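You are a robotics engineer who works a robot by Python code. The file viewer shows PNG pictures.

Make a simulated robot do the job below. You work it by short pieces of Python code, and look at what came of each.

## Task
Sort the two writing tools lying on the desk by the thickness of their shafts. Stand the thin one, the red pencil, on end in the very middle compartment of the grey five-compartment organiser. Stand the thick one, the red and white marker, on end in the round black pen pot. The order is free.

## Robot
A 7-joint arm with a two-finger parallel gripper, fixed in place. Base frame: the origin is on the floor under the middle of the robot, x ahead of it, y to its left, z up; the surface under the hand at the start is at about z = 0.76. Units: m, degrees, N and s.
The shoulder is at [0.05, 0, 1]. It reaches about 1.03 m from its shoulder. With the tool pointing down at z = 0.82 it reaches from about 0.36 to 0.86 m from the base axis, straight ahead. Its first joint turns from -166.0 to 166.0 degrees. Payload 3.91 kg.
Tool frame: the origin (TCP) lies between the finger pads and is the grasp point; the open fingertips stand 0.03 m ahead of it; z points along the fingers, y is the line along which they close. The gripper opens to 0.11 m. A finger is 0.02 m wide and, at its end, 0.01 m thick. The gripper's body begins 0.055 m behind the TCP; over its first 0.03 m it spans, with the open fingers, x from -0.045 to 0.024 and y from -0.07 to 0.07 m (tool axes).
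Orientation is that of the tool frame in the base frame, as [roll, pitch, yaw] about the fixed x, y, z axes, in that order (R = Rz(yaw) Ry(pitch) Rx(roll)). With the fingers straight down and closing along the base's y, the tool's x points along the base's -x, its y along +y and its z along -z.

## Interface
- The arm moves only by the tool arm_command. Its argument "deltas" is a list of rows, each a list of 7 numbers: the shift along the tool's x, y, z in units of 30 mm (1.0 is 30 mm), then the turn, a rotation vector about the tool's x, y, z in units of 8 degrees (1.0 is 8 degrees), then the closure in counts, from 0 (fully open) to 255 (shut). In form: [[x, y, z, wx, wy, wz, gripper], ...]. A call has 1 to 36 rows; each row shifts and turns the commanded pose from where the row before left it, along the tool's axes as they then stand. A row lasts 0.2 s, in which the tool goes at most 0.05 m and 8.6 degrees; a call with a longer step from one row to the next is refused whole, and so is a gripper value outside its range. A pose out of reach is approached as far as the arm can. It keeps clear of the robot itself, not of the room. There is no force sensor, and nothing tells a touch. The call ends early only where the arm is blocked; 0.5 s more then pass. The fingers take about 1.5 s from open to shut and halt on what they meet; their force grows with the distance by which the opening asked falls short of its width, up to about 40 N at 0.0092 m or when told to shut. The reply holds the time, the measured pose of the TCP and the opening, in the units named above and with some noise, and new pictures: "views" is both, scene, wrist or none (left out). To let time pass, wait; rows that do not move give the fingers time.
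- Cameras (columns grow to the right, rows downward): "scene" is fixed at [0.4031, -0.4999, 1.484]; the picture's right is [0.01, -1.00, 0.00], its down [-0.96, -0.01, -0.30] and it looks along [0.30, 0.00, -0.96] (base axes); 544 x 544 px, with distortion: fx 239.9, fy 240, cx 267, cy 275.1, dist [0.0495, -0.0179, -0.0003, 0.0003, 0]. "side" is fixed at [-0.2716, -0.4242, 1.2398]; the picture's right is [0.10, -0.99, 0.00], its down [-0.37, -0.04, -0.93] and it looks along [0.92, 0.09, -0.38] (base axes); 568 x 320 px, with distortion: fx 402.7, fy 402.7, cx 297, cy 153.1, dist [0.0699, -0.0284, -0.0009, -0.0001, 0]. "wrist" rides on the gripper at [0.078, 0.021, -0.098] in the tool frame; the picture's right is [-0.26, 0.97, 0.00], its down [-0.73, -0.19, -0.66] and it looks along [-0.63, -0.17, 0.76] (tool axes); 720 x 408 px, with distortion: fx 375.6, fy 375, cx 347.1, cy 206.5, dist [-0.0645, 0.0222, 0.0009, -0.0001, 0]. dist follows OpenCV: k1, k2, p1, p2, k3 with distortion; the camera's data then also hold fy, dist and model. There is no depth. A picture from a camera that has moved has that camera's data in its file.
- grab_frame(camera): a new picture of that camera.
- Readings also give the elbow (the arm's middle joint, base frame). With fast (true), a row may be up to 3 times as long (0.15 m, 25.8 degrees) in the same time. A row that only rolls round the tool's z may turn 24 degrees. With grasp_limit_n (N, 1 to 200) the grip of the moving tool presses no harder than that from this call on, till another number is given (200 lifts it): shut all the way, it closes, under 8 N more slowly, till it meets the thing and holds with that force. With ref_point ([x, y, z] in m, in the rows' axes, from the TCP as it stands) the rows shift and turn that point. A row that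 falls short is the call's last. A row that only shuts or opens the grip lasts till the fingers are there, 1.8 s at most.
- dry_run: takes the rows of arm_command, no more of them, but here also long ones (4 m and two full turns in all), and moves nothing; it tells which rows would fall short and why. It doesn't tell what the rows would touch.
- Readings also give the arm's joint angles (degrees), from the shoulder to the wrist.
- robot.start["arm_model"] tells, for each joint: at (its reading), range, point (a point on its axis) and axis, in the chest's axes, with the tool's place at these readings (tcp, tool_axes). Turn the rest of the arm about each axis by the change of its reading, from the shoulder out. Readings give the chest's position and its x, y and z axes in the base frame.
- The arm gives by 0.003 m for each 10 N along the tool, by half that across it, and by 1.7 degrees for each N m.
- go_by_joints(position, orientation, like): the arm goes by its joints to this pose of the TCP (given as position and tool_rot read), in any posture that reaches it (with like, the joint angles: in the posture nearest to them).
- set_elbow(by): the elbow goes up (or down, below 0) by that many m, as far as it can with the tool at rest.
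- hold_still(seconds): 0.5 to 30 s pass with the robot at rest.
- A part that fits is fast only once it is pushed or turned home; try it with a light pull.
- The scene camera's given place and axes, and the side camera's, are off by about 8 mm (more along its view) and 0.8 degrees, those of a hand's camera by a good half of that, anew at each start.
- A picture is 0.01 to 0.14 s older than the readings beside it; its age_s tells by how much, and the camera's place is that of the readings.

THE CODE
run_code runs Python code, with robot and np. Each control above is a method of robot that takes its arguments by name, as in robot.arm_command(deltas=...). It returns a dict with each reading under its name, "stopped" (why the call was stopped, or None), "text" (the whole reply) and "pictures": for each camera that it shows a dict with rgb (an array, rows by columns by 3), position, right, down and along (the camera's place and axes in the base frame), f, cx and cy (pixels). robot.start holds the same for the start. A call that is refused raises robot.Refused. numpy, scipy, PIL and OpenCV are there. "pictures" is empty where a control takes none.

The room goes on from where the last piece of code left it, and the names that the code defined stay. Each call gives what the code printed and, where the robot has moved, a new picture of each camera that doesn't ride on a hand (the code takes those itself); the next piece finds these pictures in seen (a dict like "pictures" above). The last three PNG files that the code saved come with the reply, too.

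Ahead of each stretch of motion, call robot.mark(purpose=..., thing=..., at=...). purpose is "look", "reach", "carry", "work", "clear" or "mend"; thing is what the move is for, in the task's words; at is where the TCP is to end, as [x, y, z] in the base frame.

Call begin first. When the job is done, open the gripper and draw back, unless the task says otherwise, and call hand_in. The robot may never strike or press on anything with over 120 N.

Request:
begin()

```text
The code runs in /workdir/runs/start0.
clock: 0.0
position: [0.4611, -0.3433, 1.1148]
tool_rot: [179.9, 0.0, -180.0]
finger_gap: 0.1099
joint angles: [38.8, 14.4, -1.3, 92.3, 0.3, 73.3, -40.1]
elbow: [0.1628, -0.089, 1.3984]
chest position: [0.0008, 0.0002, 1.0004]
chest axes: [[1.0, -0.0002, -0.0001], [0.0002, 1.0, 0.0], [0.0001, 0.0, 1.0]]
at 0 s; pictures: scene, side
```

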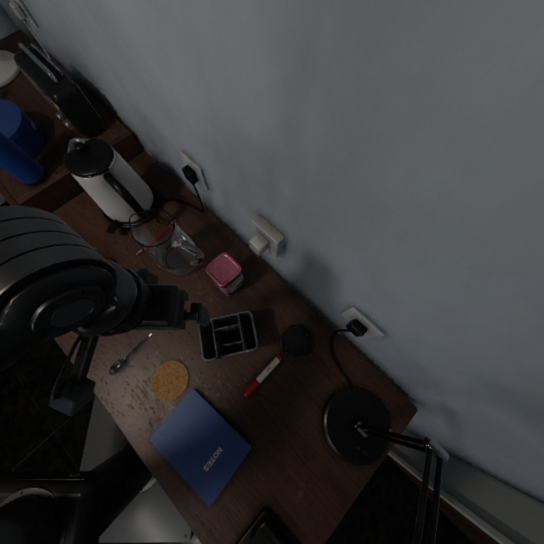

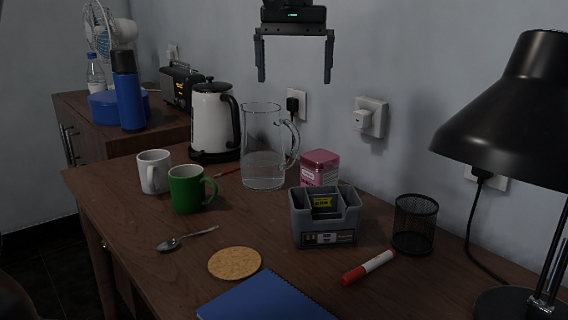

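```python
from PIL import Image
import cv2, json
print(robot.start.keys())
for k,v in robot.start.items():
    if k!='pictures': print(k,v)
for n,p in robot.start['pictures'].items():
    print(n,{k:v for k,v in p.items() if k!='rgb'})
def save(img,name,box=None,s=1,gam=1.0):
    a=img
    if box: a=a[box[1]:box[3],box[0]:box[2]]
    a=(255*(a/255.)**gam).astype(np.uint8)
    a=cv2.resize(a,None,fx=s,fy=s,interpolation=cv2.INTER_CUBIC)
    Image.fromarray(a).save(name)
P=robot.start['pictures']
save(P['scene']['rgb'],'a.png',(60,170,400,450),3.5,0.6)
save(P['side']['rgb'],'b.png',(120,60,480,320),3.5,0.6)
w=robot.grab_frame(camera='wrist')
print(w.keys()); print(w['text'])
W0=w['pictures']['wrist']
print({k:v for k,v in W0.items() if k!='rgb'})
save(W0['rgb'],'c.png',None,2,0.7)
```

```text
dict_keys(['stopped', 'text', 'clock', 'position', 'tool_rot', 'finger_gap', 'joint angles', 'elbow', 'chest position', 'chest axes', 'pictures', 'arm_model'])
stopped None
text clock: 0.0
position: [0.4611, -0.3433, 1.1148]
tool_rot: [179.9, 0.0, -180.0]
finger_gap: 0.1099
joint angles: [38.8, 14.4, -1.3, 92.3, 0.3, 73.3, -40.1]
elbow: [0.1628, -0.089, 1.3984]
chest position: [0.0008, 0.0002, 1.0004]
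chest axes: [[1.0, -0.0002, -0.0001], [0.0002, 1.0, 0.0], [0.0001, 0.0, 1.0]]
clock 0.0
position [0.4611, -0.3433, 1.1148]
tool_rot [179.9, 0.0, -180.0]
finger_gap 0.1099
joint angles [38.8, 14.4, -1.3, 92.3, 0.3, 73.3, -40.1]
elbow [0.1628, -0.089, 1.3984]
chest position [0.0008, 0.0002, 1.0004]
chest axes [[1.0, -0.0002, -0.0001], [0.0002, 1.0, 0.0], [0.0001, 0.0, 1.0]]
arm_model {'at': [38.76, 14.39, -1.27, 92.33, 0.33, 73.28, -40.07], 'range': [[-164.0, 164.0], [-84.0, 118.0], [-147.0, 147.0], [2.0, 147.0], [-164.0, 164.0], [-115.0, 115.0], [-172.0, 172.0]], 'point': [[0.05, 0.0, -0.1798], [0.0499, 0.0, 0.0002], [0.0744, -0.0196, 0.1223], [0.1607, -0.09, 0.3972], [0.2633, -0.1761, 0.3983], [0.4627, -0.3438, 0.3201], [0.4627, -0.3438, 0.2501]], 'axis': [[0.0001, 0.0, -1.0], [0.626, 0.7798, 0.0], [0.1938, -0.1556, 0.9686], [0.6426, 0.7662, -0.0055], [0.7328, -0.6167, -0.2876], [0.6439, 0.7651, 0.0], [0.0001, 0.0, -1.0]], 'slides': [False, False, False, False, False, False, False], 'tcp': [0.4627, -0.3439, 0.1151], 'tool_axes': [[-1.0, 0.0001, -0.0001], [0.0001, 1.0, 0.0], [0.0001, 0.0, -1.0]]}
scene {'position': array([ 0.4031, -0.4999,  1.484 ]), 'right': array([ 0.0086, -1.    ,  0.    ]), 'down': array([-0.9554, -0.0082, -0.2953]), 'along': array([ 0.2953,  0.0025, -0.9554]), 'f': 239.9, 'cx': 267.0, 'cy': 275.1, 'fy': 240.0, 'dist': array([ 0.0495, -0.0179, -0.0003,  0.0003,  0.    ]), 'model': 'radial', 'age_s': 0.08}
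wrist {'position': array([ 0.3847, -0.3244,  1.2125]), 'right': array([2.587e-01, 9.659e-01, 9.000e-04]), 'down': array([ 0.7297, -0.196 ,  0.655 ]), 'along': array([ 0.6329, -0.1688, -0.7556]), 'f': 375.6, 'cx': 347.1, 'cy': 206.5, 'fy': 375.0, 'dist': array([-0.0645,  0.0222,  0.0009, -0.0001,  0.    ]), 'model': 'radial', 'age_s': 0.039}
side {'position': array([-0.2716, -0.4242,  1.2398]), 'right': array([ 0.1011, -0.9949,  0.    ]), 'down': array([-0.374 , -0.038 , -0.9267]), 'along': array([ 0.9219,  0.0937, -0.3759]), 'f': 402.7, 'cx': 297.0, 'cy': 153.1, 'fy': 402.7, 'dist': array([ 0.0699, -0.0284, -0.0009, -0.0001,  0.    ]), 'model': 'radial', 'age_s': 0.113}
dict_keys(['stopped', 'text', 'taken', 'pictures'])
taken
{'position': array([ 0.3847, -0.3244,  1.2125]), 'right': array([2.587e-01, 9.659e-01, 9.000e-04]), 'down': array([ 0.7297, -0.196 ,  0.655 ]), 'along': array([ 0.6329, -0.1688, -0.7556]), 'f': 375.6, 'cx': 347.1, 'cy': 206.5, 'fy': 375.0, 'dist': array([-0.0645,  0.0222,  0.0009, -0.0001,  0.    ]), 'model': 'radial', 'age_s': 0.039}
at 0 s; pictures: a.png, b.png, c.png
```

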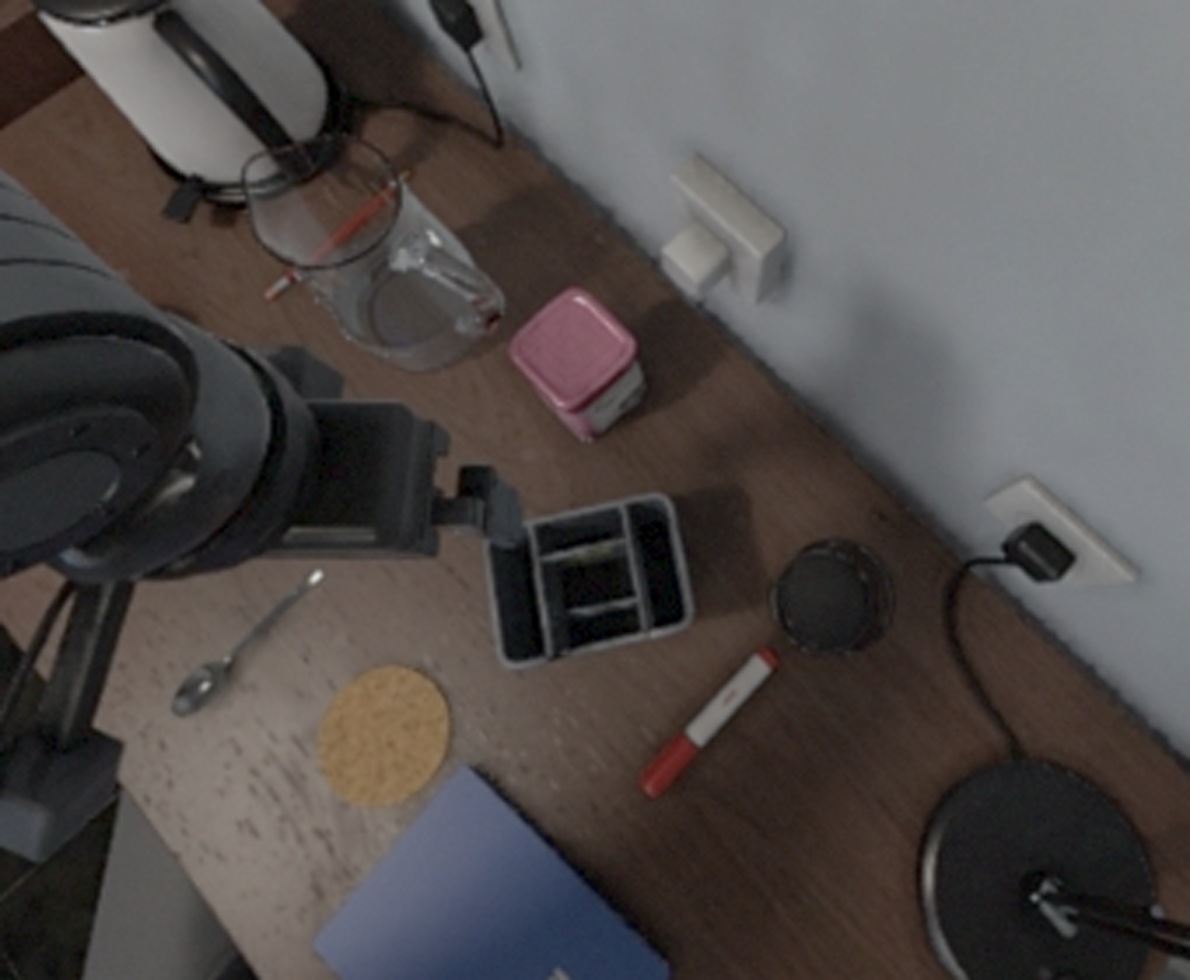

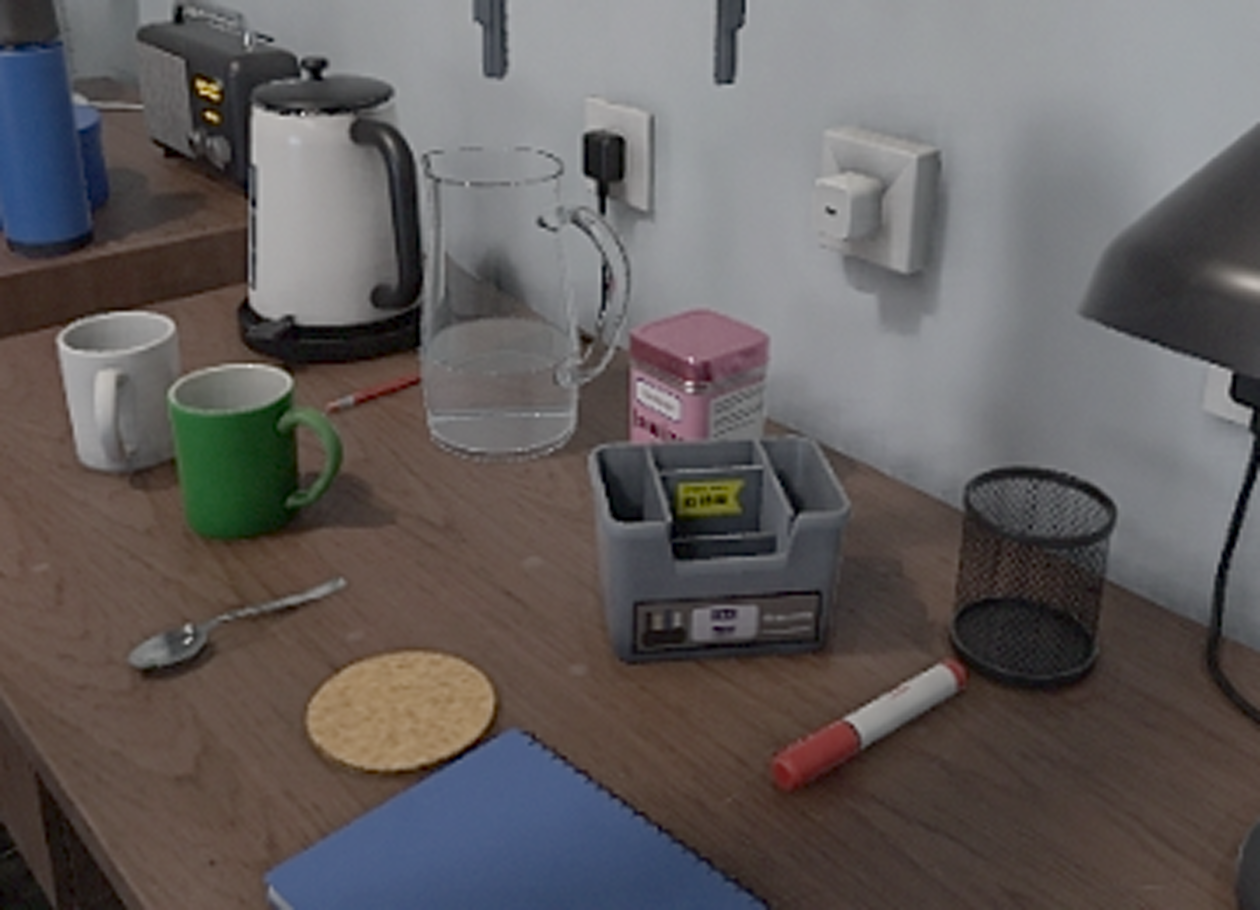

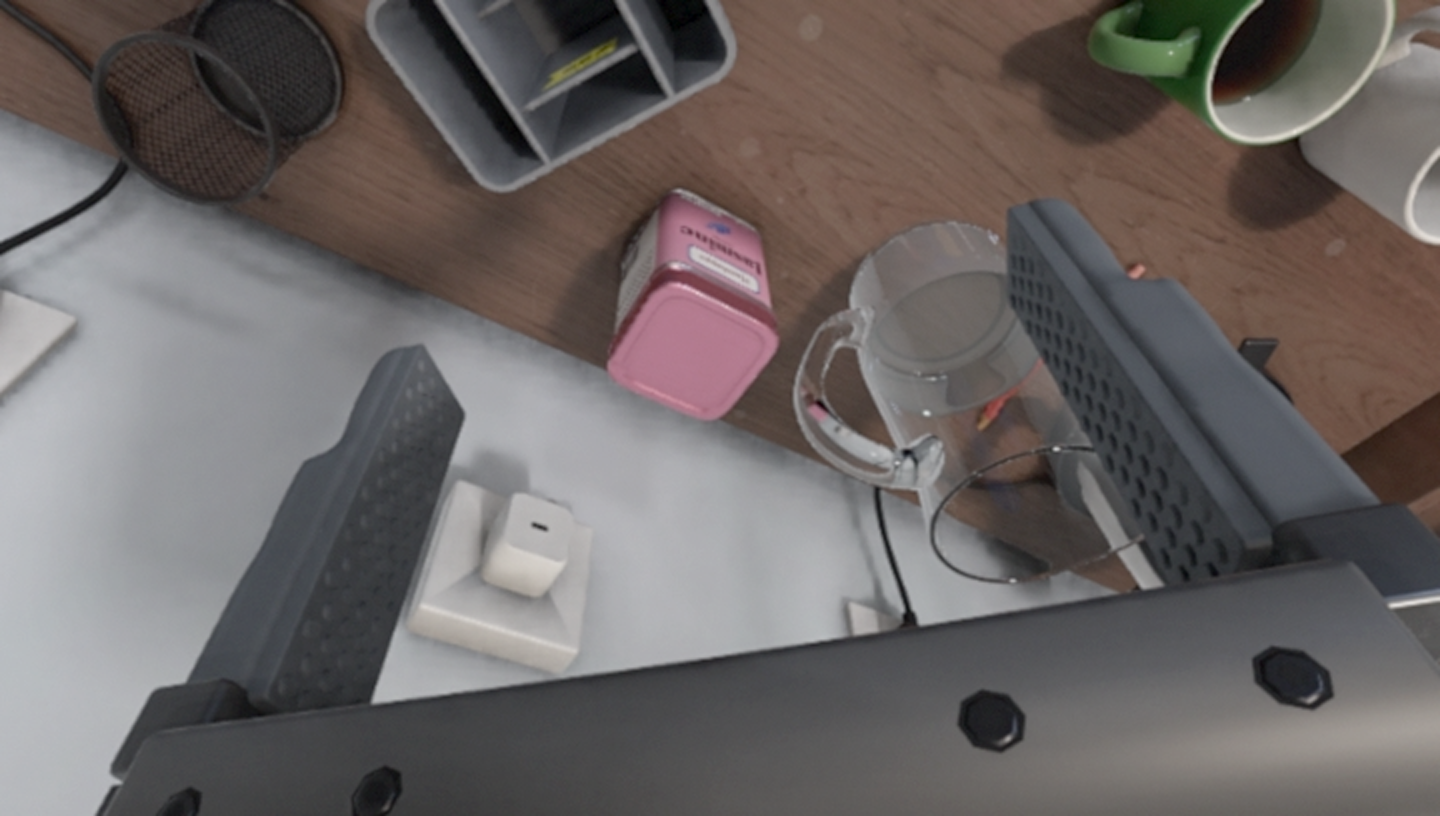

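```python
from scipy.spatial.transform import Rotation as Rot
def avg(cam,n=8):
    ps=[robot.grab_frame(camera=cam)['pictures'][cam] for _ in range(n)]
    p=dict(ps[0]); p['rgb']=np.mean([q['rgb'].astype(float) for q in ps],0)
    for k in ['position','right','down','along']: p[k]=np.mean([q[k] for q in ps],0)
    return p
SC0=avg('scene'); SD0=avg('side'); W0=avg('wrist')
def Km(p): return np.array([[p['f'],0,p['cx']],[0,p['fy'],p['cy']],[0,0,1.]])
def Rm(p): return np.array([p['right'],p['down'],p['along']]).T
def ray(p,uv):
    x=cv2.undistortPoints(np.array([[uv]],float),Km(p),np.array(p['dist']))[0,0]
    d=Rm(p)@np.array([x[0],x[1],1.]); return np.array(p['position']),d/np.linalg.norm(d)
def onz(p,uv,z):
    o,d=ray(p,uv); return o+d*(z-o[2])/d[2]
def proj(p,X):
    X=np.atleast_2d(np.array(X,float)); c=(X-p['position'])@Rm(p)
    return cv2.projectPoints(c,np.zeros(3),np.zeros(3),Km(p),np.array(p['dist']))[0][:,0]
def tri(obs):
    A=np.zeros((3,3));b=np.zeros(3);rs=[]
    for p,uv in obs:
        o,d=ray(p,uv);M=np.eye(3)-np.outer(d,d);A+=M;b+=M@o;rs.append((o,M))
    X=np.linalg.solve(A,b);return X,[round(float(np.linalg.norm(M@(X-o))),4) for o,M in rs]
def zoom(p,name,box,s,gam=0.6,step=10,pts=None):
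    a=p['rgb'][box[1]:box[3],box[0]:box[2]]
    a=np.clip(255*(a/255.)**gam,0,255).astype(np.uint8)
    a=np.ascontiguousarray(cv2.resize(a,None,fx=s,fy=s,interpolation=cv2.INTER_CUBIC))
    for x in range((box[0]//step+1)*step,box[2],step):
        X=int((x-box[0]+0.5)*s); cv2.line(a,(X,0),(X,8),(255,255,0),1); cv2.putText(a,str(x),(X-12,20),0,0.38,(255,255,0),1)
    for y in range((box[1]//step+1)*step,box[3],step):
        Y=int((y-box[1]+0.5)*s); cv2.line(a,(0,Y),(8,Y),(255,255,0),1); cv2.putText(a,str(y),(10,Y+4),0,0.38,(255,255,0),1)
    if pts is not None:
        for u,v in pts: cv2.circle(a,(int((u-box[0]+.5)*s),int((v-box[1]+.5)*s)),2,(0,255,255),-1)
    Image.fromarray(a).save(name)
zoom(SC0,'a.png',(60,130,260,300),6)
zoom(SC0,'b.png',(185,295,325,405),8)
zoom(SD0,'c.png',(270,140,450,300),6)
```

```text
at 0 s; pictures: a.png, b.png, c.png
```

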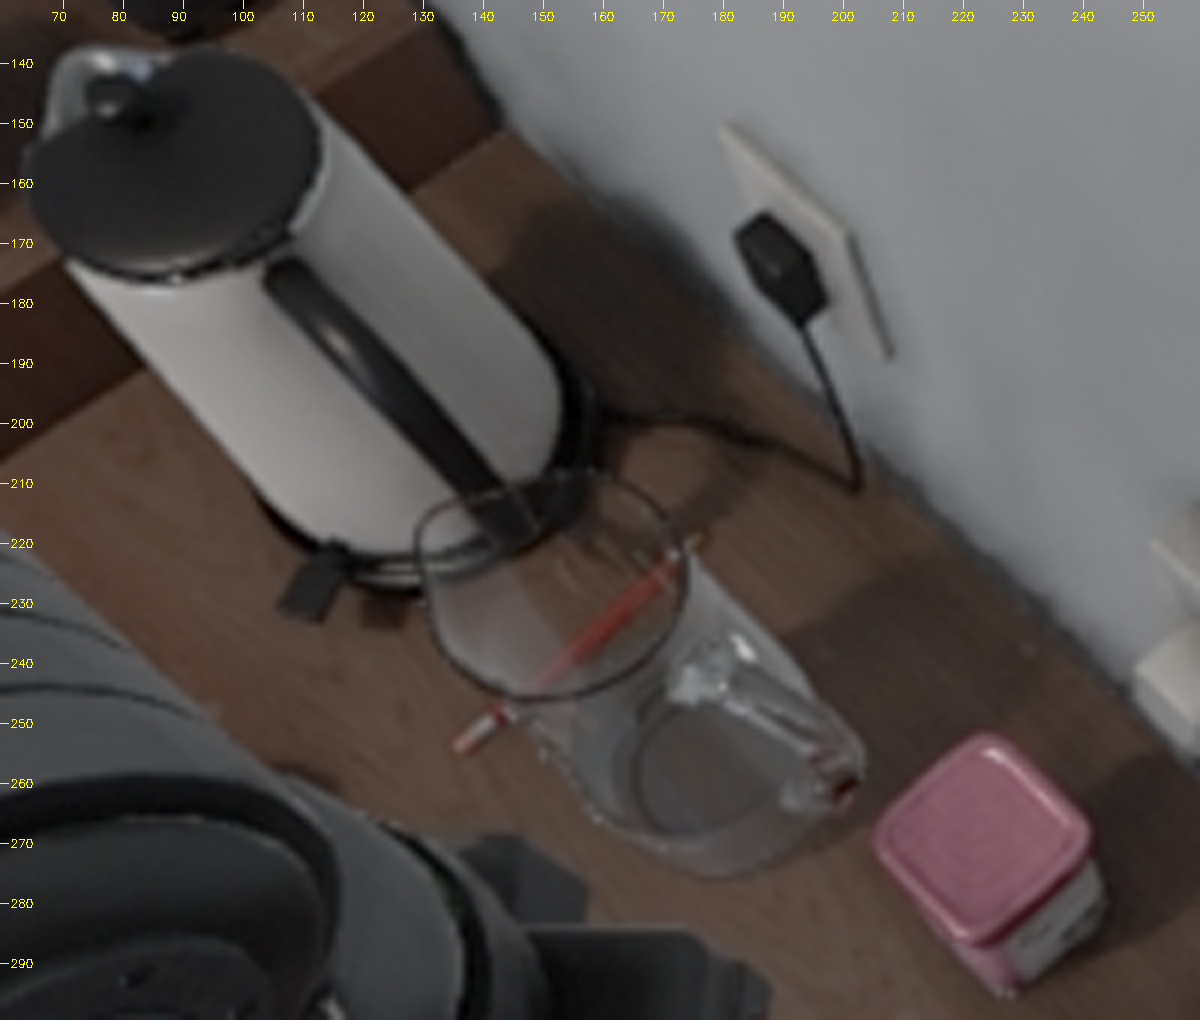

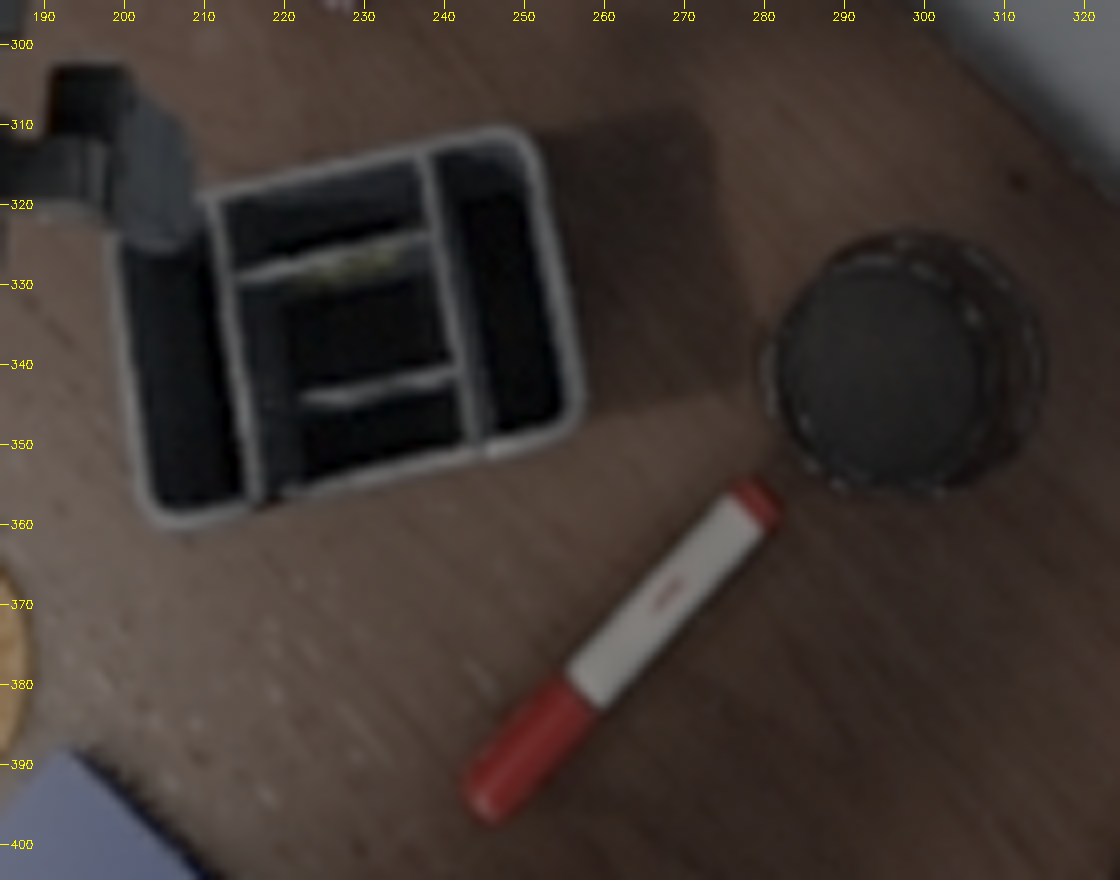

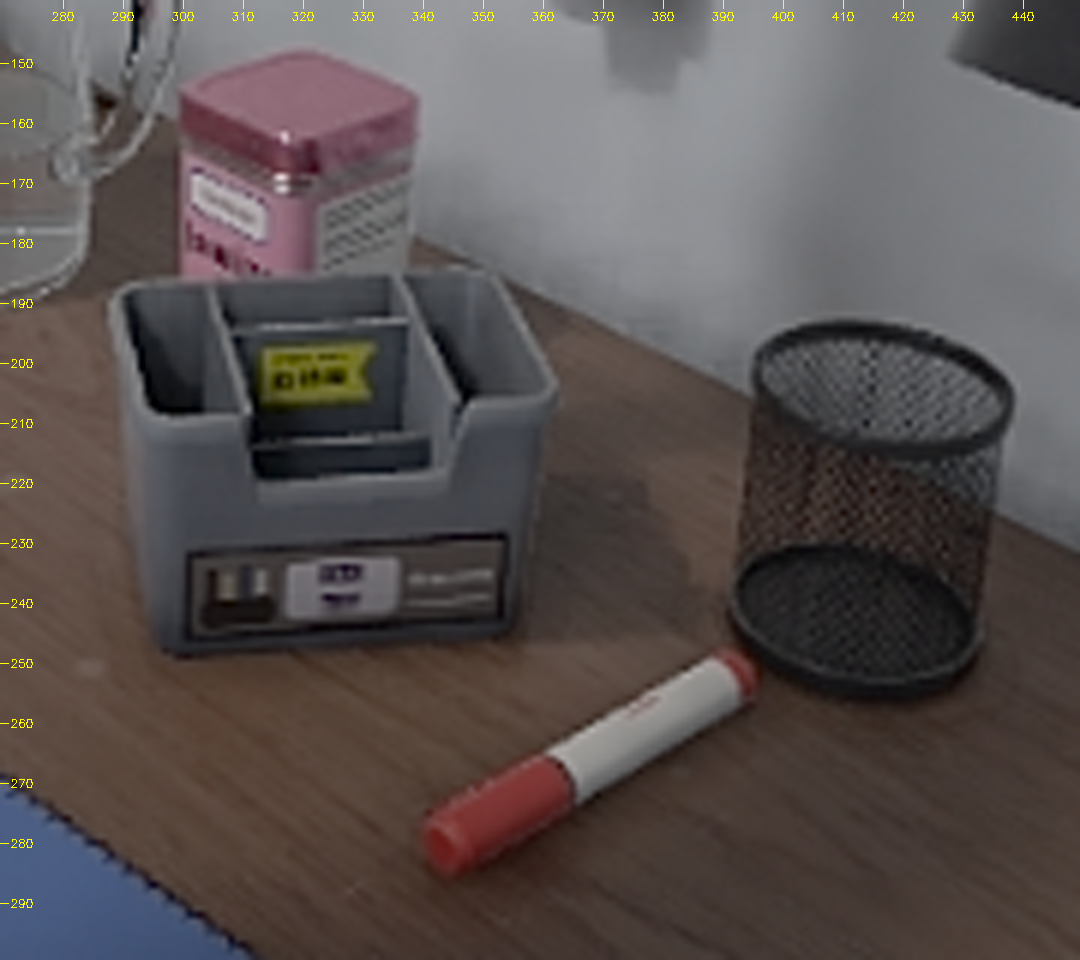

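```python
zoom(SD0,'a.png',(125,70,325,230),6)
zoom(W0,'b.png',(30,0,400,220),3.5,0.7,20)
zoom(W0,'c.png',(380,0,720,320),3.5,0.7,20)
```

```text
at 0 s; pictures: a.png, b.png, c.png
```

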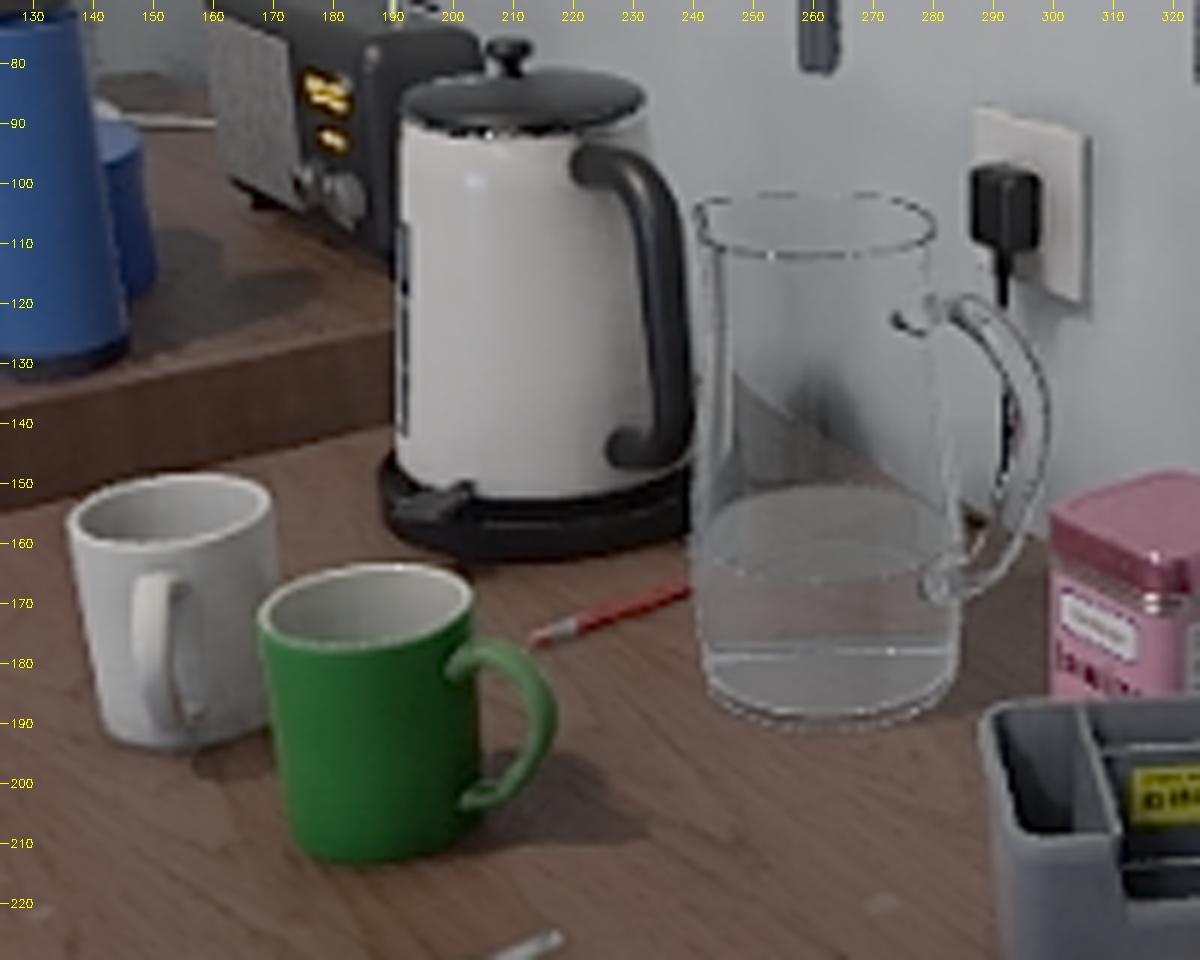

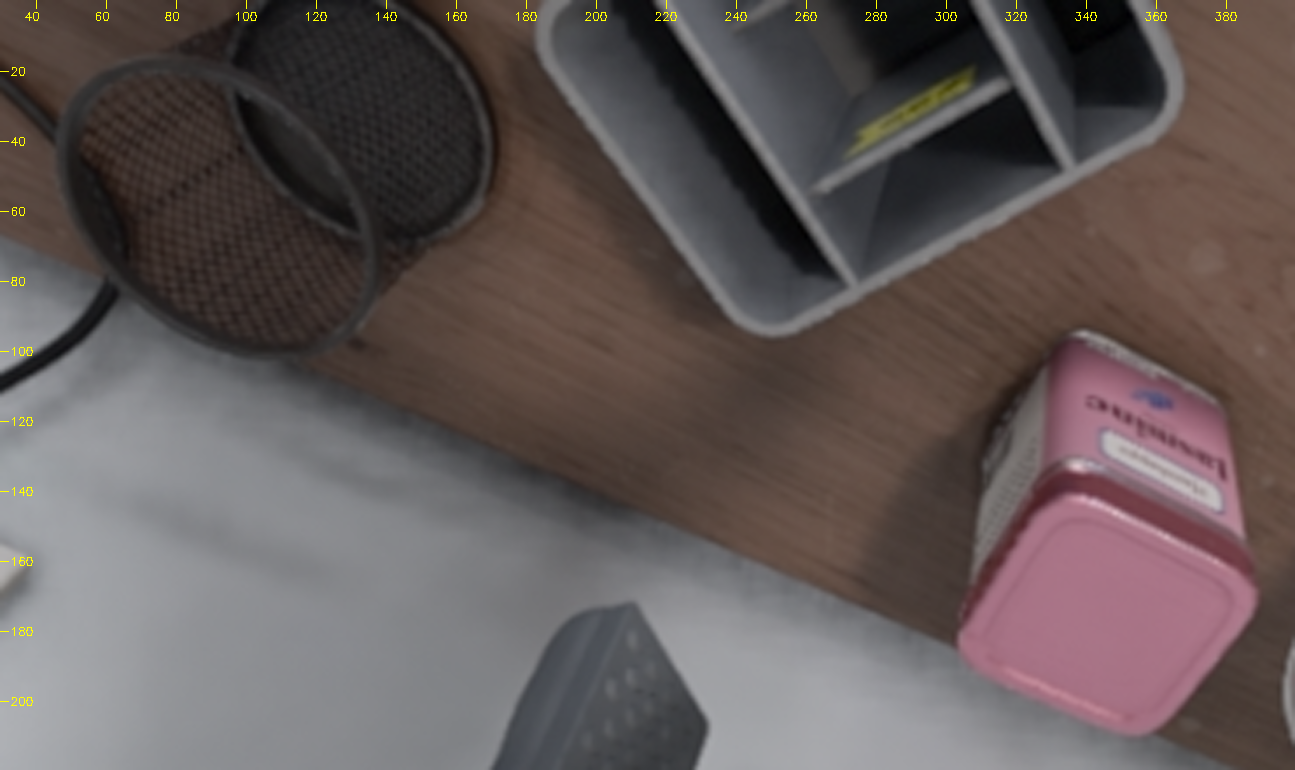

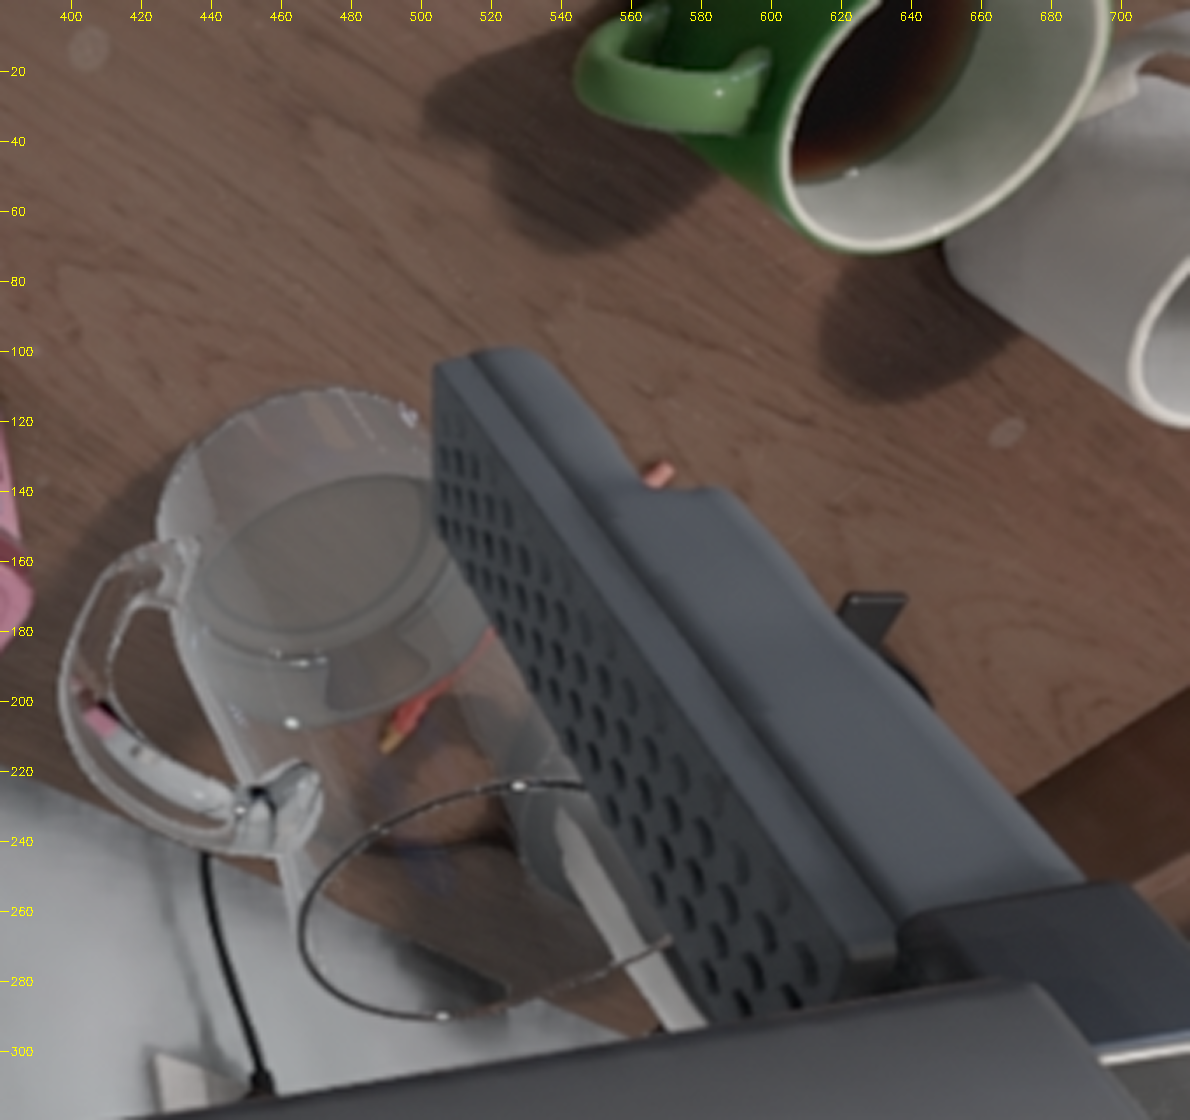

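```python
from scipy.optimize import least_squares
def Z(box,s): return lambda X,Y:(box[0]+X/s-.5,box[1]+Y/s-.5)
sa=Z((60,130),6); sb=Z((185,295),8); dc=Z((270,140),6); da=Z((125,70),6); wb=Z((30,0),3.5); wc=Z((380,0),3.5)
OBS={
'jBL':{'sc':sb(210,197),'sd':dc(210,285),'w0':wb(1070,172)},
'jBR':{'sc':sb(425,152),'sd':dc(397,277),'w0':wb(853,288)},
'dBL':{'sc':sb(240,277),'sd':dc(232,326),'w0':wb(1010,85)},
'dBR':{'sc':sb(428,237),'sd':dc(410,322),'w0':wb(815,192)},
'dFR':{'sc':sb(455,374),'sd':dc(430,437),'w0':wb(735,30)},
'mcap':{'sc':sb(480,805),'sd':dc(445,848)},
'mtail':{'sc':sb(762,493),'sd':dc(742,672)},
'potrim':{'sc':sb(907,362),'sd':dc(883,388),'w0':wb(217,207)},
'tin':{'sc':sa(982,835),'sd':dc(299,92),'w0':wb(1108,612)},
'eraser':{'sc':sa(457,749),'sd':da(530,643),'w0':wc(670,468)},
'knob':{'sc':sa(112,95),'sd':da(509,48)},
'spot':{'sd':da(882,903),'w0':wc(88,48)},
'knot':{'sc':sb(1018,180),'w0':wb(355,343)},
'jFR':{'sc':sb(480,450),'sd':dc(460,402)},
'jFL':{'sc':sb(256,500),'sd':dc(247,412)},
}
CAM={'sc':SC0,'sd':SD0,'w0':W0}
for k,o in OBS.items():
    X,r=tri([(CAM[c],uv) for c,uv in o.items()]); print(k,X.round(4),r)
zoom(SD0,'a.png',(240,0,350,100),8)
zoom(SC0,'b.png',(130,260,230,345),10)
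zoom(SC0,'c.png',(290,340,544,544),4,0.5,20)
```

```text
jBL [ 0.4828 -0.3607  0.8601] [0.0086, 0.0045, 0.0088]
jBR [ 0.4975 -0.4271  0.8592] [0.0074, 0.0038, 0.009]
dBL [ 0.4588 -0.3705  0.8565] [0.0085, 0.0039, 0.0088]
dBR [ 0.4714 -0.4298  0.8546] [0.0083, 0.0045, 0.0086]
dFR [ 0.4306 -0.4384  0.8339] [0.0092, 0.0038, 0.0098]
mcap [ 0.2892 -0.4442  0.781 ] [0.0026, 0.0026]
mtail [ 0.3859 -0.538   0.7779] [0.0026, 0.0026]
potrim [ 0.431  -0.5818  0.861 ] [0.0061, 0.0036, 0.0076]
tin [ 0.6098 -0.3855  0.8816] [0.0049, 0.0039, 0.0059]
eraser [ 0.6928 -0.0939  0.7742] [0.0104, 0.0064, 0.01]
knob [ 0.8742 -0.0456  1.0038] [0.0064, 0.0064]
spot [ 0.5043 -0.2885  0.7584] [0.0009, 0.0009]
knot [ 0.4968 -0.626   0.7917] [0.0041, 0.0041]
jFR [ 0.3998 -0.4467  0.8617] [0.0022, 0.0022]
jFL [ 0.3851 -0.3801  0.863 ] [0.003, 0.003]
at 0 s; pictures: a.png, b.png, c.png
```

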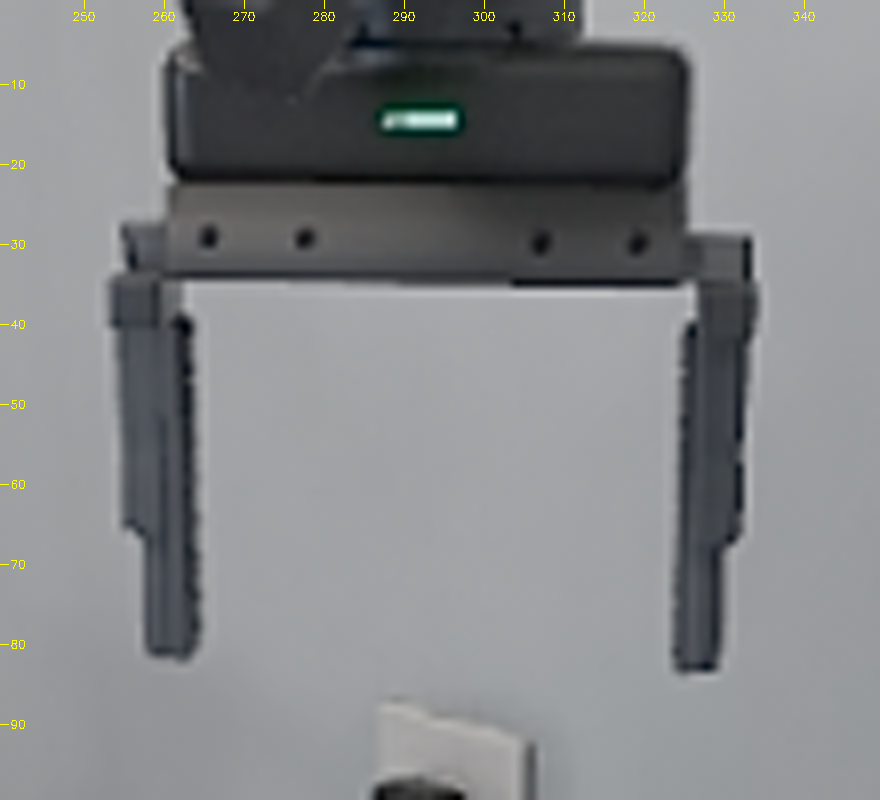

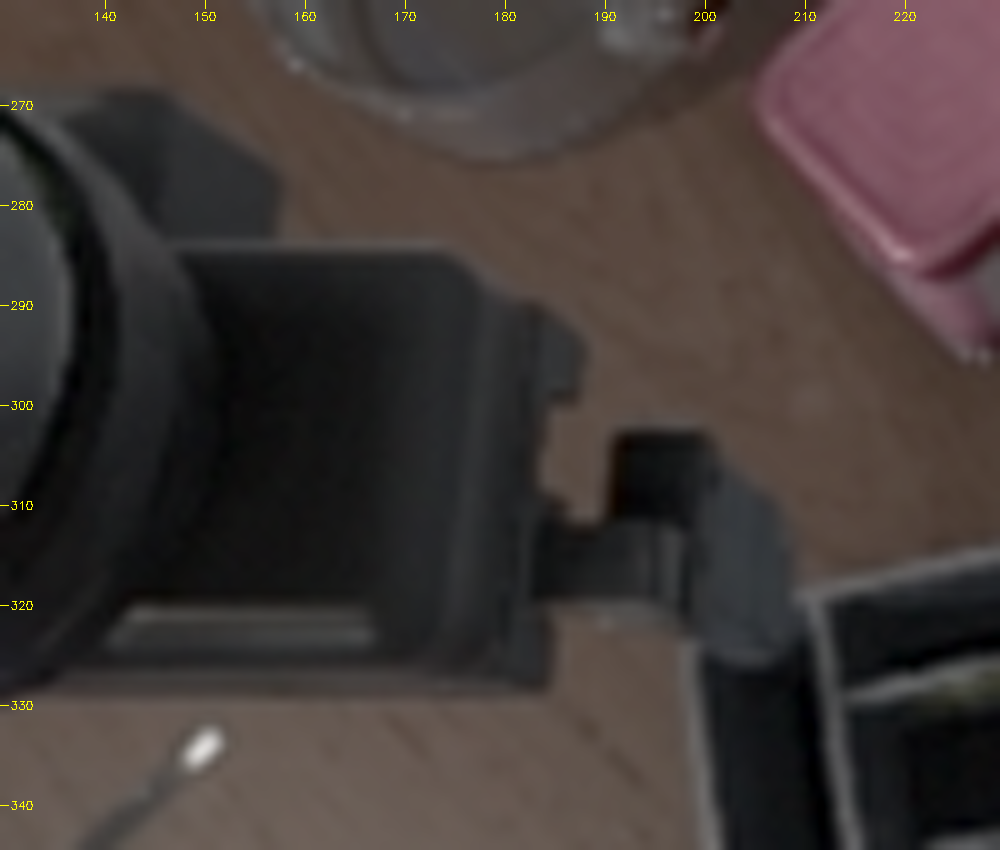

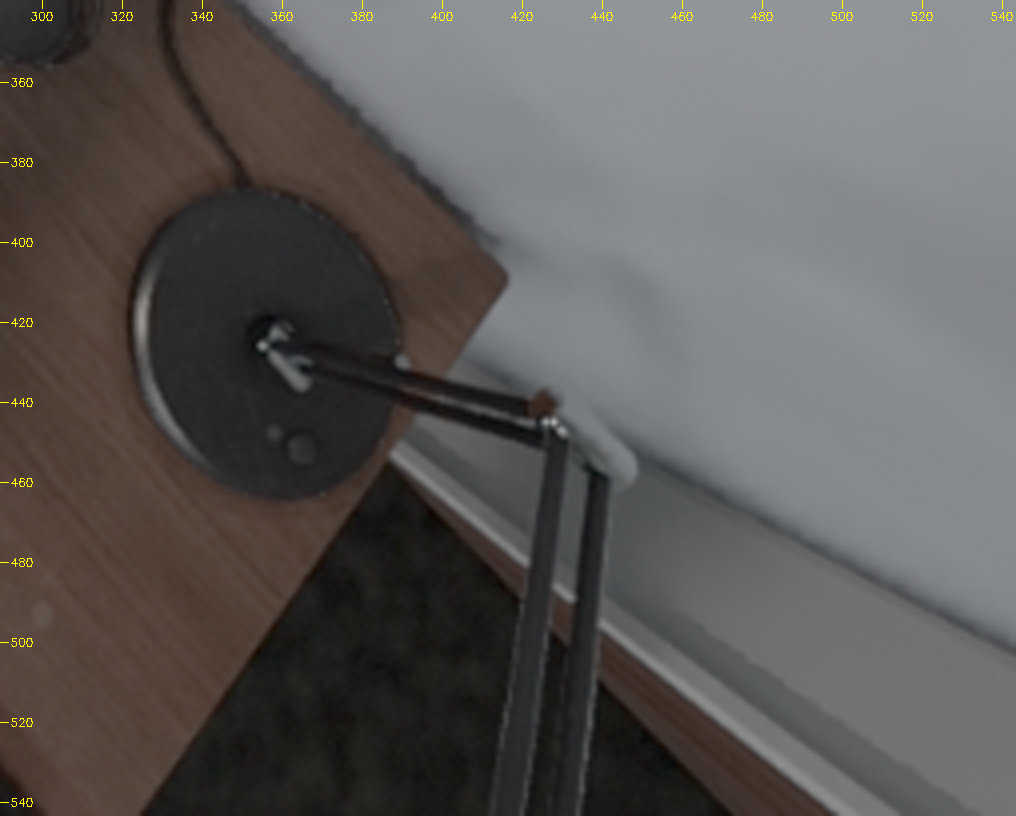

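```python
def Rof(r): return Rot.from_euler('xyz',r['tool_rot'],degrees=True).as_matrix()
p0=np.array(robot.start['position']);R0=Rof(robot.start)
for y in(-.055,.055):
    for x in (.01,-.01):
        X=p0+R0@np.array([x,y,.03]); print(x,y,proj(W0,X).round(1),proj(SD0,X).round(1),proj(SC0,X).round(1))
print(wb(633,603),wb(708,725),wc(435,368),wc(437,533))
print('cam in tool',R0.T@(W0['position']-p0),R0.T@Rm(W0))
zoom(W0,'a.png',(150,150,260,260),8,0.7,10)
zoom(W0,'b.png',(480,85,590,195),8,0.7,10)
```

```text
0.01 -0.055 [[213.4 155.4]] [[323.2  82.2]] [[205.4 318.5]]
-0.01 -0.055 [[235.1 192.4]] [[323.7  79.9]] [[206.4 306.3]]
0.01 0.055 [[492.3  88.8]] [[262.9  80.8]] [[137.3 318.2]]
-0.01 0.055 [[493.4 136. ]] [[264.8  78.6]] [[139.5 306. ]]
(210.35714285714286, 171.78571428571428) (231.78571428571428, 206.64285714285714) (503.7857142857143, 104.64285714285714) (504.3571428571429, 151.78571428571428)
cam in tool [ 0.0764      0.01907049 -0.09766686] [[-2.58700000e-01 -7.29700000e-01 -6.32900000e-01]
 [ 9.65900100e-01 -1.94856511e-01 -1.70118513e-01]
 [ 7.85814039e-04 -6.55341087e-01  7.55304238e-01]]
at 0 s; pictures: a.png, b.png
```

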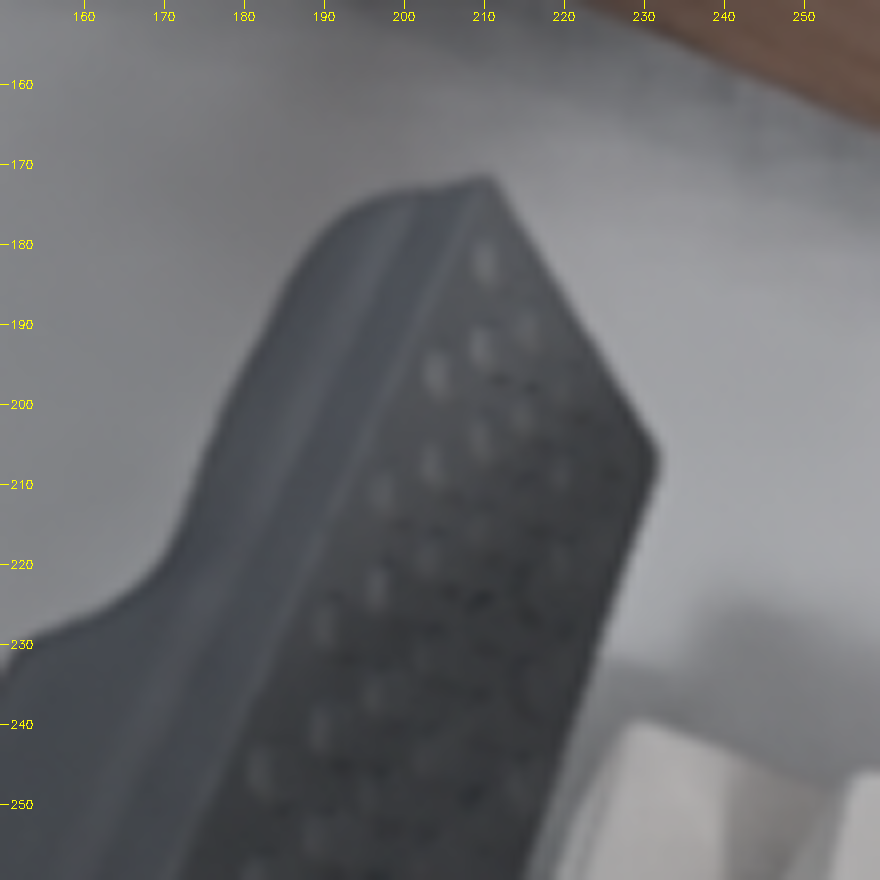

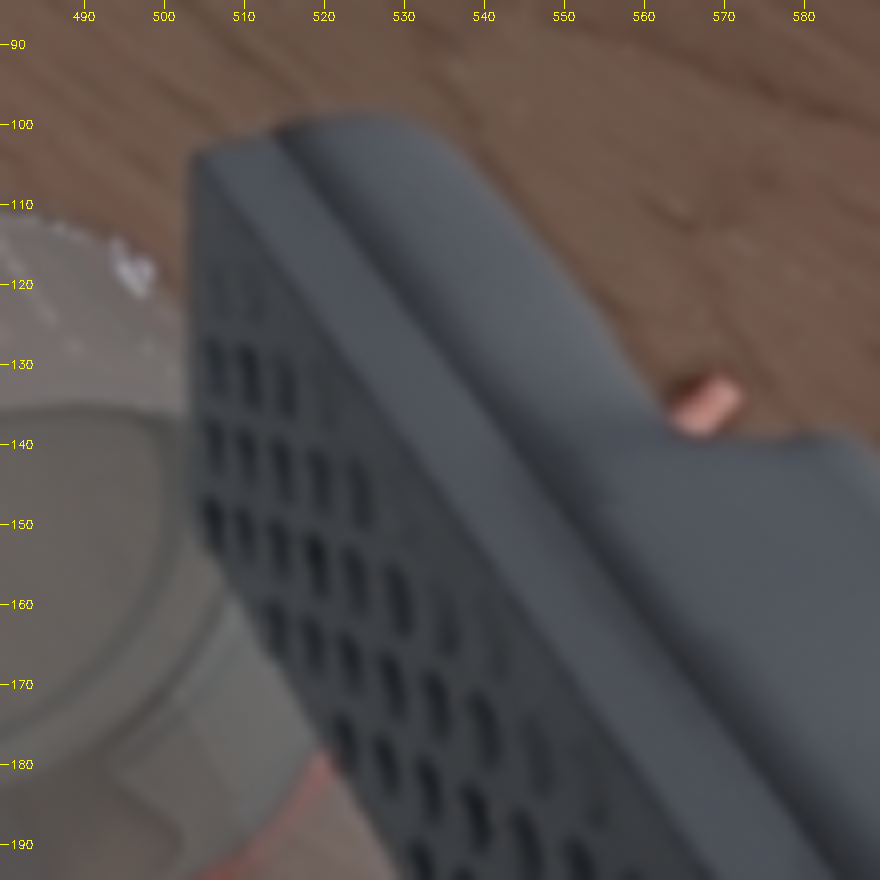

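```python
C_T=np.array([0.078,0.021,-0.098])
RC_T=Rot.from_matrix(np.diag([-1,1,-1.])@Rm(W0)).as_matrix()
print(RC_T)
def adj(p,d):
    q=dict(p);R=Rm(p)
    q['position']=np.array(p['position'])+R@d[:3]
    R2=R@Rot.from_rotvec(d[3:6]).as_matrix()
    q['right'],q['down'],q['along']=R2.T
    return q
def tool_of(p):
    R=Rm(p)@RC_T.T; return np.array(p['position'])-R@C_T,R
print(tool_of(W0))
TIPS=[((.01,-.055,.03),(210.3,170.8)),((-.01,-.055,.03),(232.3,206.6)),((.01,.055,.03),(503.2,103.3)),((-.01,.055,.03),(503.6,151.0))]
tp,tR=tool_of(W0)
KNOWN=[('w0',tp+tR@np.array(a),uv,0.8) for a,uv in TIPS]
KNOWN+=[('sd',tp+tR@np.array([.01,.06,.03]),(260.5,81.6),0.7),('sd',tp+tR@np.array([.01,-.06,.03]),(326.6,83.1),0.7)]
PLANE={'spot':0,'knot':0,'eraser':.0037,'mcap':.010,'mtail':.009}
def ba(OBS,CAM,KNOWN,PLANE,verbose=True):
    names=list(OBS); wc_=[c for c in CAM if c[0]=='w']
    X0=[tri([(CAM[c],uv) for c,uv in OBS[k].items()])[0] for k in names]
    nb=19+6*len(wc_)
    def cams(x):
        o={'sc':adj(CAM['sc'],x[0:6]),'sd':adj(CAM['sd'],x[6:12])}
        for i,c in enumerate(wc_): o[c]=adj(adj(CAM[c],x[19+6*i:25+6*i]),x[12:18])
        return o
    def res(x):
        cs=cams(x);r=[]
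        s=np.array([.005,.005,.008]+[np.radians(.55)]*3)
        r+=list(x[0:6]/s)+list(x[6:12]/s)+list(x[12:18]/(s*.6))+[(x[18]-.76)/.004]
        for i in range(len(wc_)): r+=list(x[19+6*i:25+6*i]/np.array([.0008]*3+[np.radians(.12)]*3))
        for i,k in enumerate(names):
            X=x[nb+3*i:nb+3+3*i]
            for c,uv in OBS[k].items(): r+=list((proj(cs[c],X)[0]-uv)/(0.6 if c[0]=='s' else 1.0))
            if k in PLANE: r.append((X[2]-x[18]-PLANE[k])/.001)
        for c,X,uv,sg in KNOWN: r+=list((proj(cs[c],X)[0]-uv)/sg)
        return np.array(r)
    x0=np.concatenate([np.zeros(18),[.76],np.zeros(6*len(wc_)),np.ravel(X0)])
    s=least_squares(res,x0,loss='soft_l1',f_scale=1.5,x_scale=0.01)
    cs=cams(s.x);PT={k:s.x[nb+3*i:nb+3+3*i] for i,k in enumerate(names)}
    cov=np.linalg.inv(s.jac.T@s.jac);sd=np.sqrt(np.diag(cov))
    if verbose:
        for i,n in enumerate(['sc','sd','w']): print(n,(s.x[6*i:6*i+3]*1000).round(1),np.degrees(s.x[6*i+3:6*i+6]).round(2))
        print('table',s.x[18].round(4),sd[18].round(4),'cost',s.cost)
        for i,k in enumerate(names): print(k,PT[k].round(4),(sd[nb+3*i:nb+3+3*i]*1000).round(1),{c:(proj(cs[c],PT[k])[0]-uv).round(1).tolist() for c,uv in OBS[k].items()})
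        for c,X,uv,sg in KNOWN: print(c,(proj(cs[c],X)[0]-uv).round(1),end='; ')
    return cs,PT,s.x
CS,PT,XS=ba(OBS,CAM,KNOWN,PLANE)
```

```text
[[-2.58695054e-01 -7.29731267e-01 -6.32905322e-01]
 [ 9.65958633e-01 -1.96032466e-01 -1.68805186e-01]
 [-8.87568899e-04 -6.55029426e-01  7.55602847e-01]]
(array([ 0.46269942, -0.34539943,  1.11450045]), array([[-9.99975094e-01,  1.18056664e-05,  1.64554832e-05],
       [-1.18056664e-05,  9.99936123e-01, -1.72958347e-05],
       [ 1.64554832e-05,  1.72958347e-05, -9.99978584e-01]]))
sc [ 0.9 -5.8  9.3] [0.51 0.81 0.18]
sd [ 0.2 -1.4  1.8] [ 0.01  0.16 -0.18]
w [-3.5 -5.2  7.9] [-0.05  0.29 -0.1 ]
table 0.7611 0.0028 cost 18.06517762688043
jBL [ 0.4913 -0.3655  0.8542] [1.8 1.2 2.6] {'sc': [0.4, -0.0], 'sd': [0.0, -0.1], 'w0': [0.4, -0.2]}
jBR [ 0.5061 -0.4318  0.8534] [1.9 1.4 2.6] {'sc': [-0.2, -0.2], 'sd': [0.4, -0.1], 'w0': [0.2, -0.4]}
dBL [ 0.4674 -0.375   0.8508] [1.7 1.2 2.5] {'sc': [-0.0, -0.3], 'sd': [-0.0, -0.0], 'w0': [-0.1, -0.3]}
dBR [ 0.4802 -0.4342  0.8487] [1.8 1.4 2.6] {'sc': [0.1, -0.4], 'sd': [-0.8, 0.1], 'w0': [-0.8, -0.0]}
dFR [ 0.4401 -0.4433  0.8277] [1.8 1.4 2.7] {'sc': [0.5, -0.9], 'sd': [-0.1, -0.2], 'w0': [0.0, -0.9]}
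mcap [ 0.3044 -0.45    0.7711] [2.2 1.7 2.9] {'sc': [-0.1, -0.0], 'sd': [0.1, 0.0]}
mtail [ 0.4009 -0.5454  0.7702] [2.3 2.1 2.9] {'sc': [0.2, -0.1], 'sd': [-0.1, 0.1]}
potrim [ 0.4388 -0.5867  0.8559] [1.7 2.1 2.6] {'sc': [0.5, 0.8], 'sd': [-0.1, -0.1], 'w0': [0.5, 0.3]}
tin [ 0.6191 -0.39    0.8745] [3.3 1.5 3.4] {'sc': [-0.8, 0.6], 'sd': [-0.0, 0.7], 'w0': [-0.5, 2.2]}
eraser [ 0.7041 -0.0971  0.7646] [3.7 2.9 2.9] {'sc': [0.1, 0.2], 'sd': [0.1, -0.3], 'w0': [0.2, 0.1]}
knob [ 0.8919 -0.0484  0.9966] [6.6 4.  3.3] {'sc': [0.0, 0.0], 'sd': [-0.0, -0.0]}
spot [ 0.5021 -0.2919  0.7613] [2.3 1.6 2.9] {'sd': [0.2, 0.2], 'w0': [0.4, 0.1]}
knot [ 0.5094 -0.642   0.761 ] [2.4 2.9 2.9] {'sc': [-0.1, 0.2], 'w0': [0.0, 0.3]}
jFR [ 0.4144 -0.4523  0.8556] [2.1 1.6 2.6] {'sc': [-0.4, -0.0], 'sd': [0.3, 0.0]}
jFL [ 0.4002 -0.3851  0.8558] [2.1 1.4 2.5] {'sc': [-0.3, -0.0], 'sd': [0.2, 0.0]}
w0 [-0.2 -0.6]; w0 [0.6 1.1]; w0 [ 0.  -0.3]; w0 [-0.6  0. ]; sd [-0.  -0.3]; sd [-0.3 -0.1];
at 0 s; pictures: none, as the robot has not moved
```

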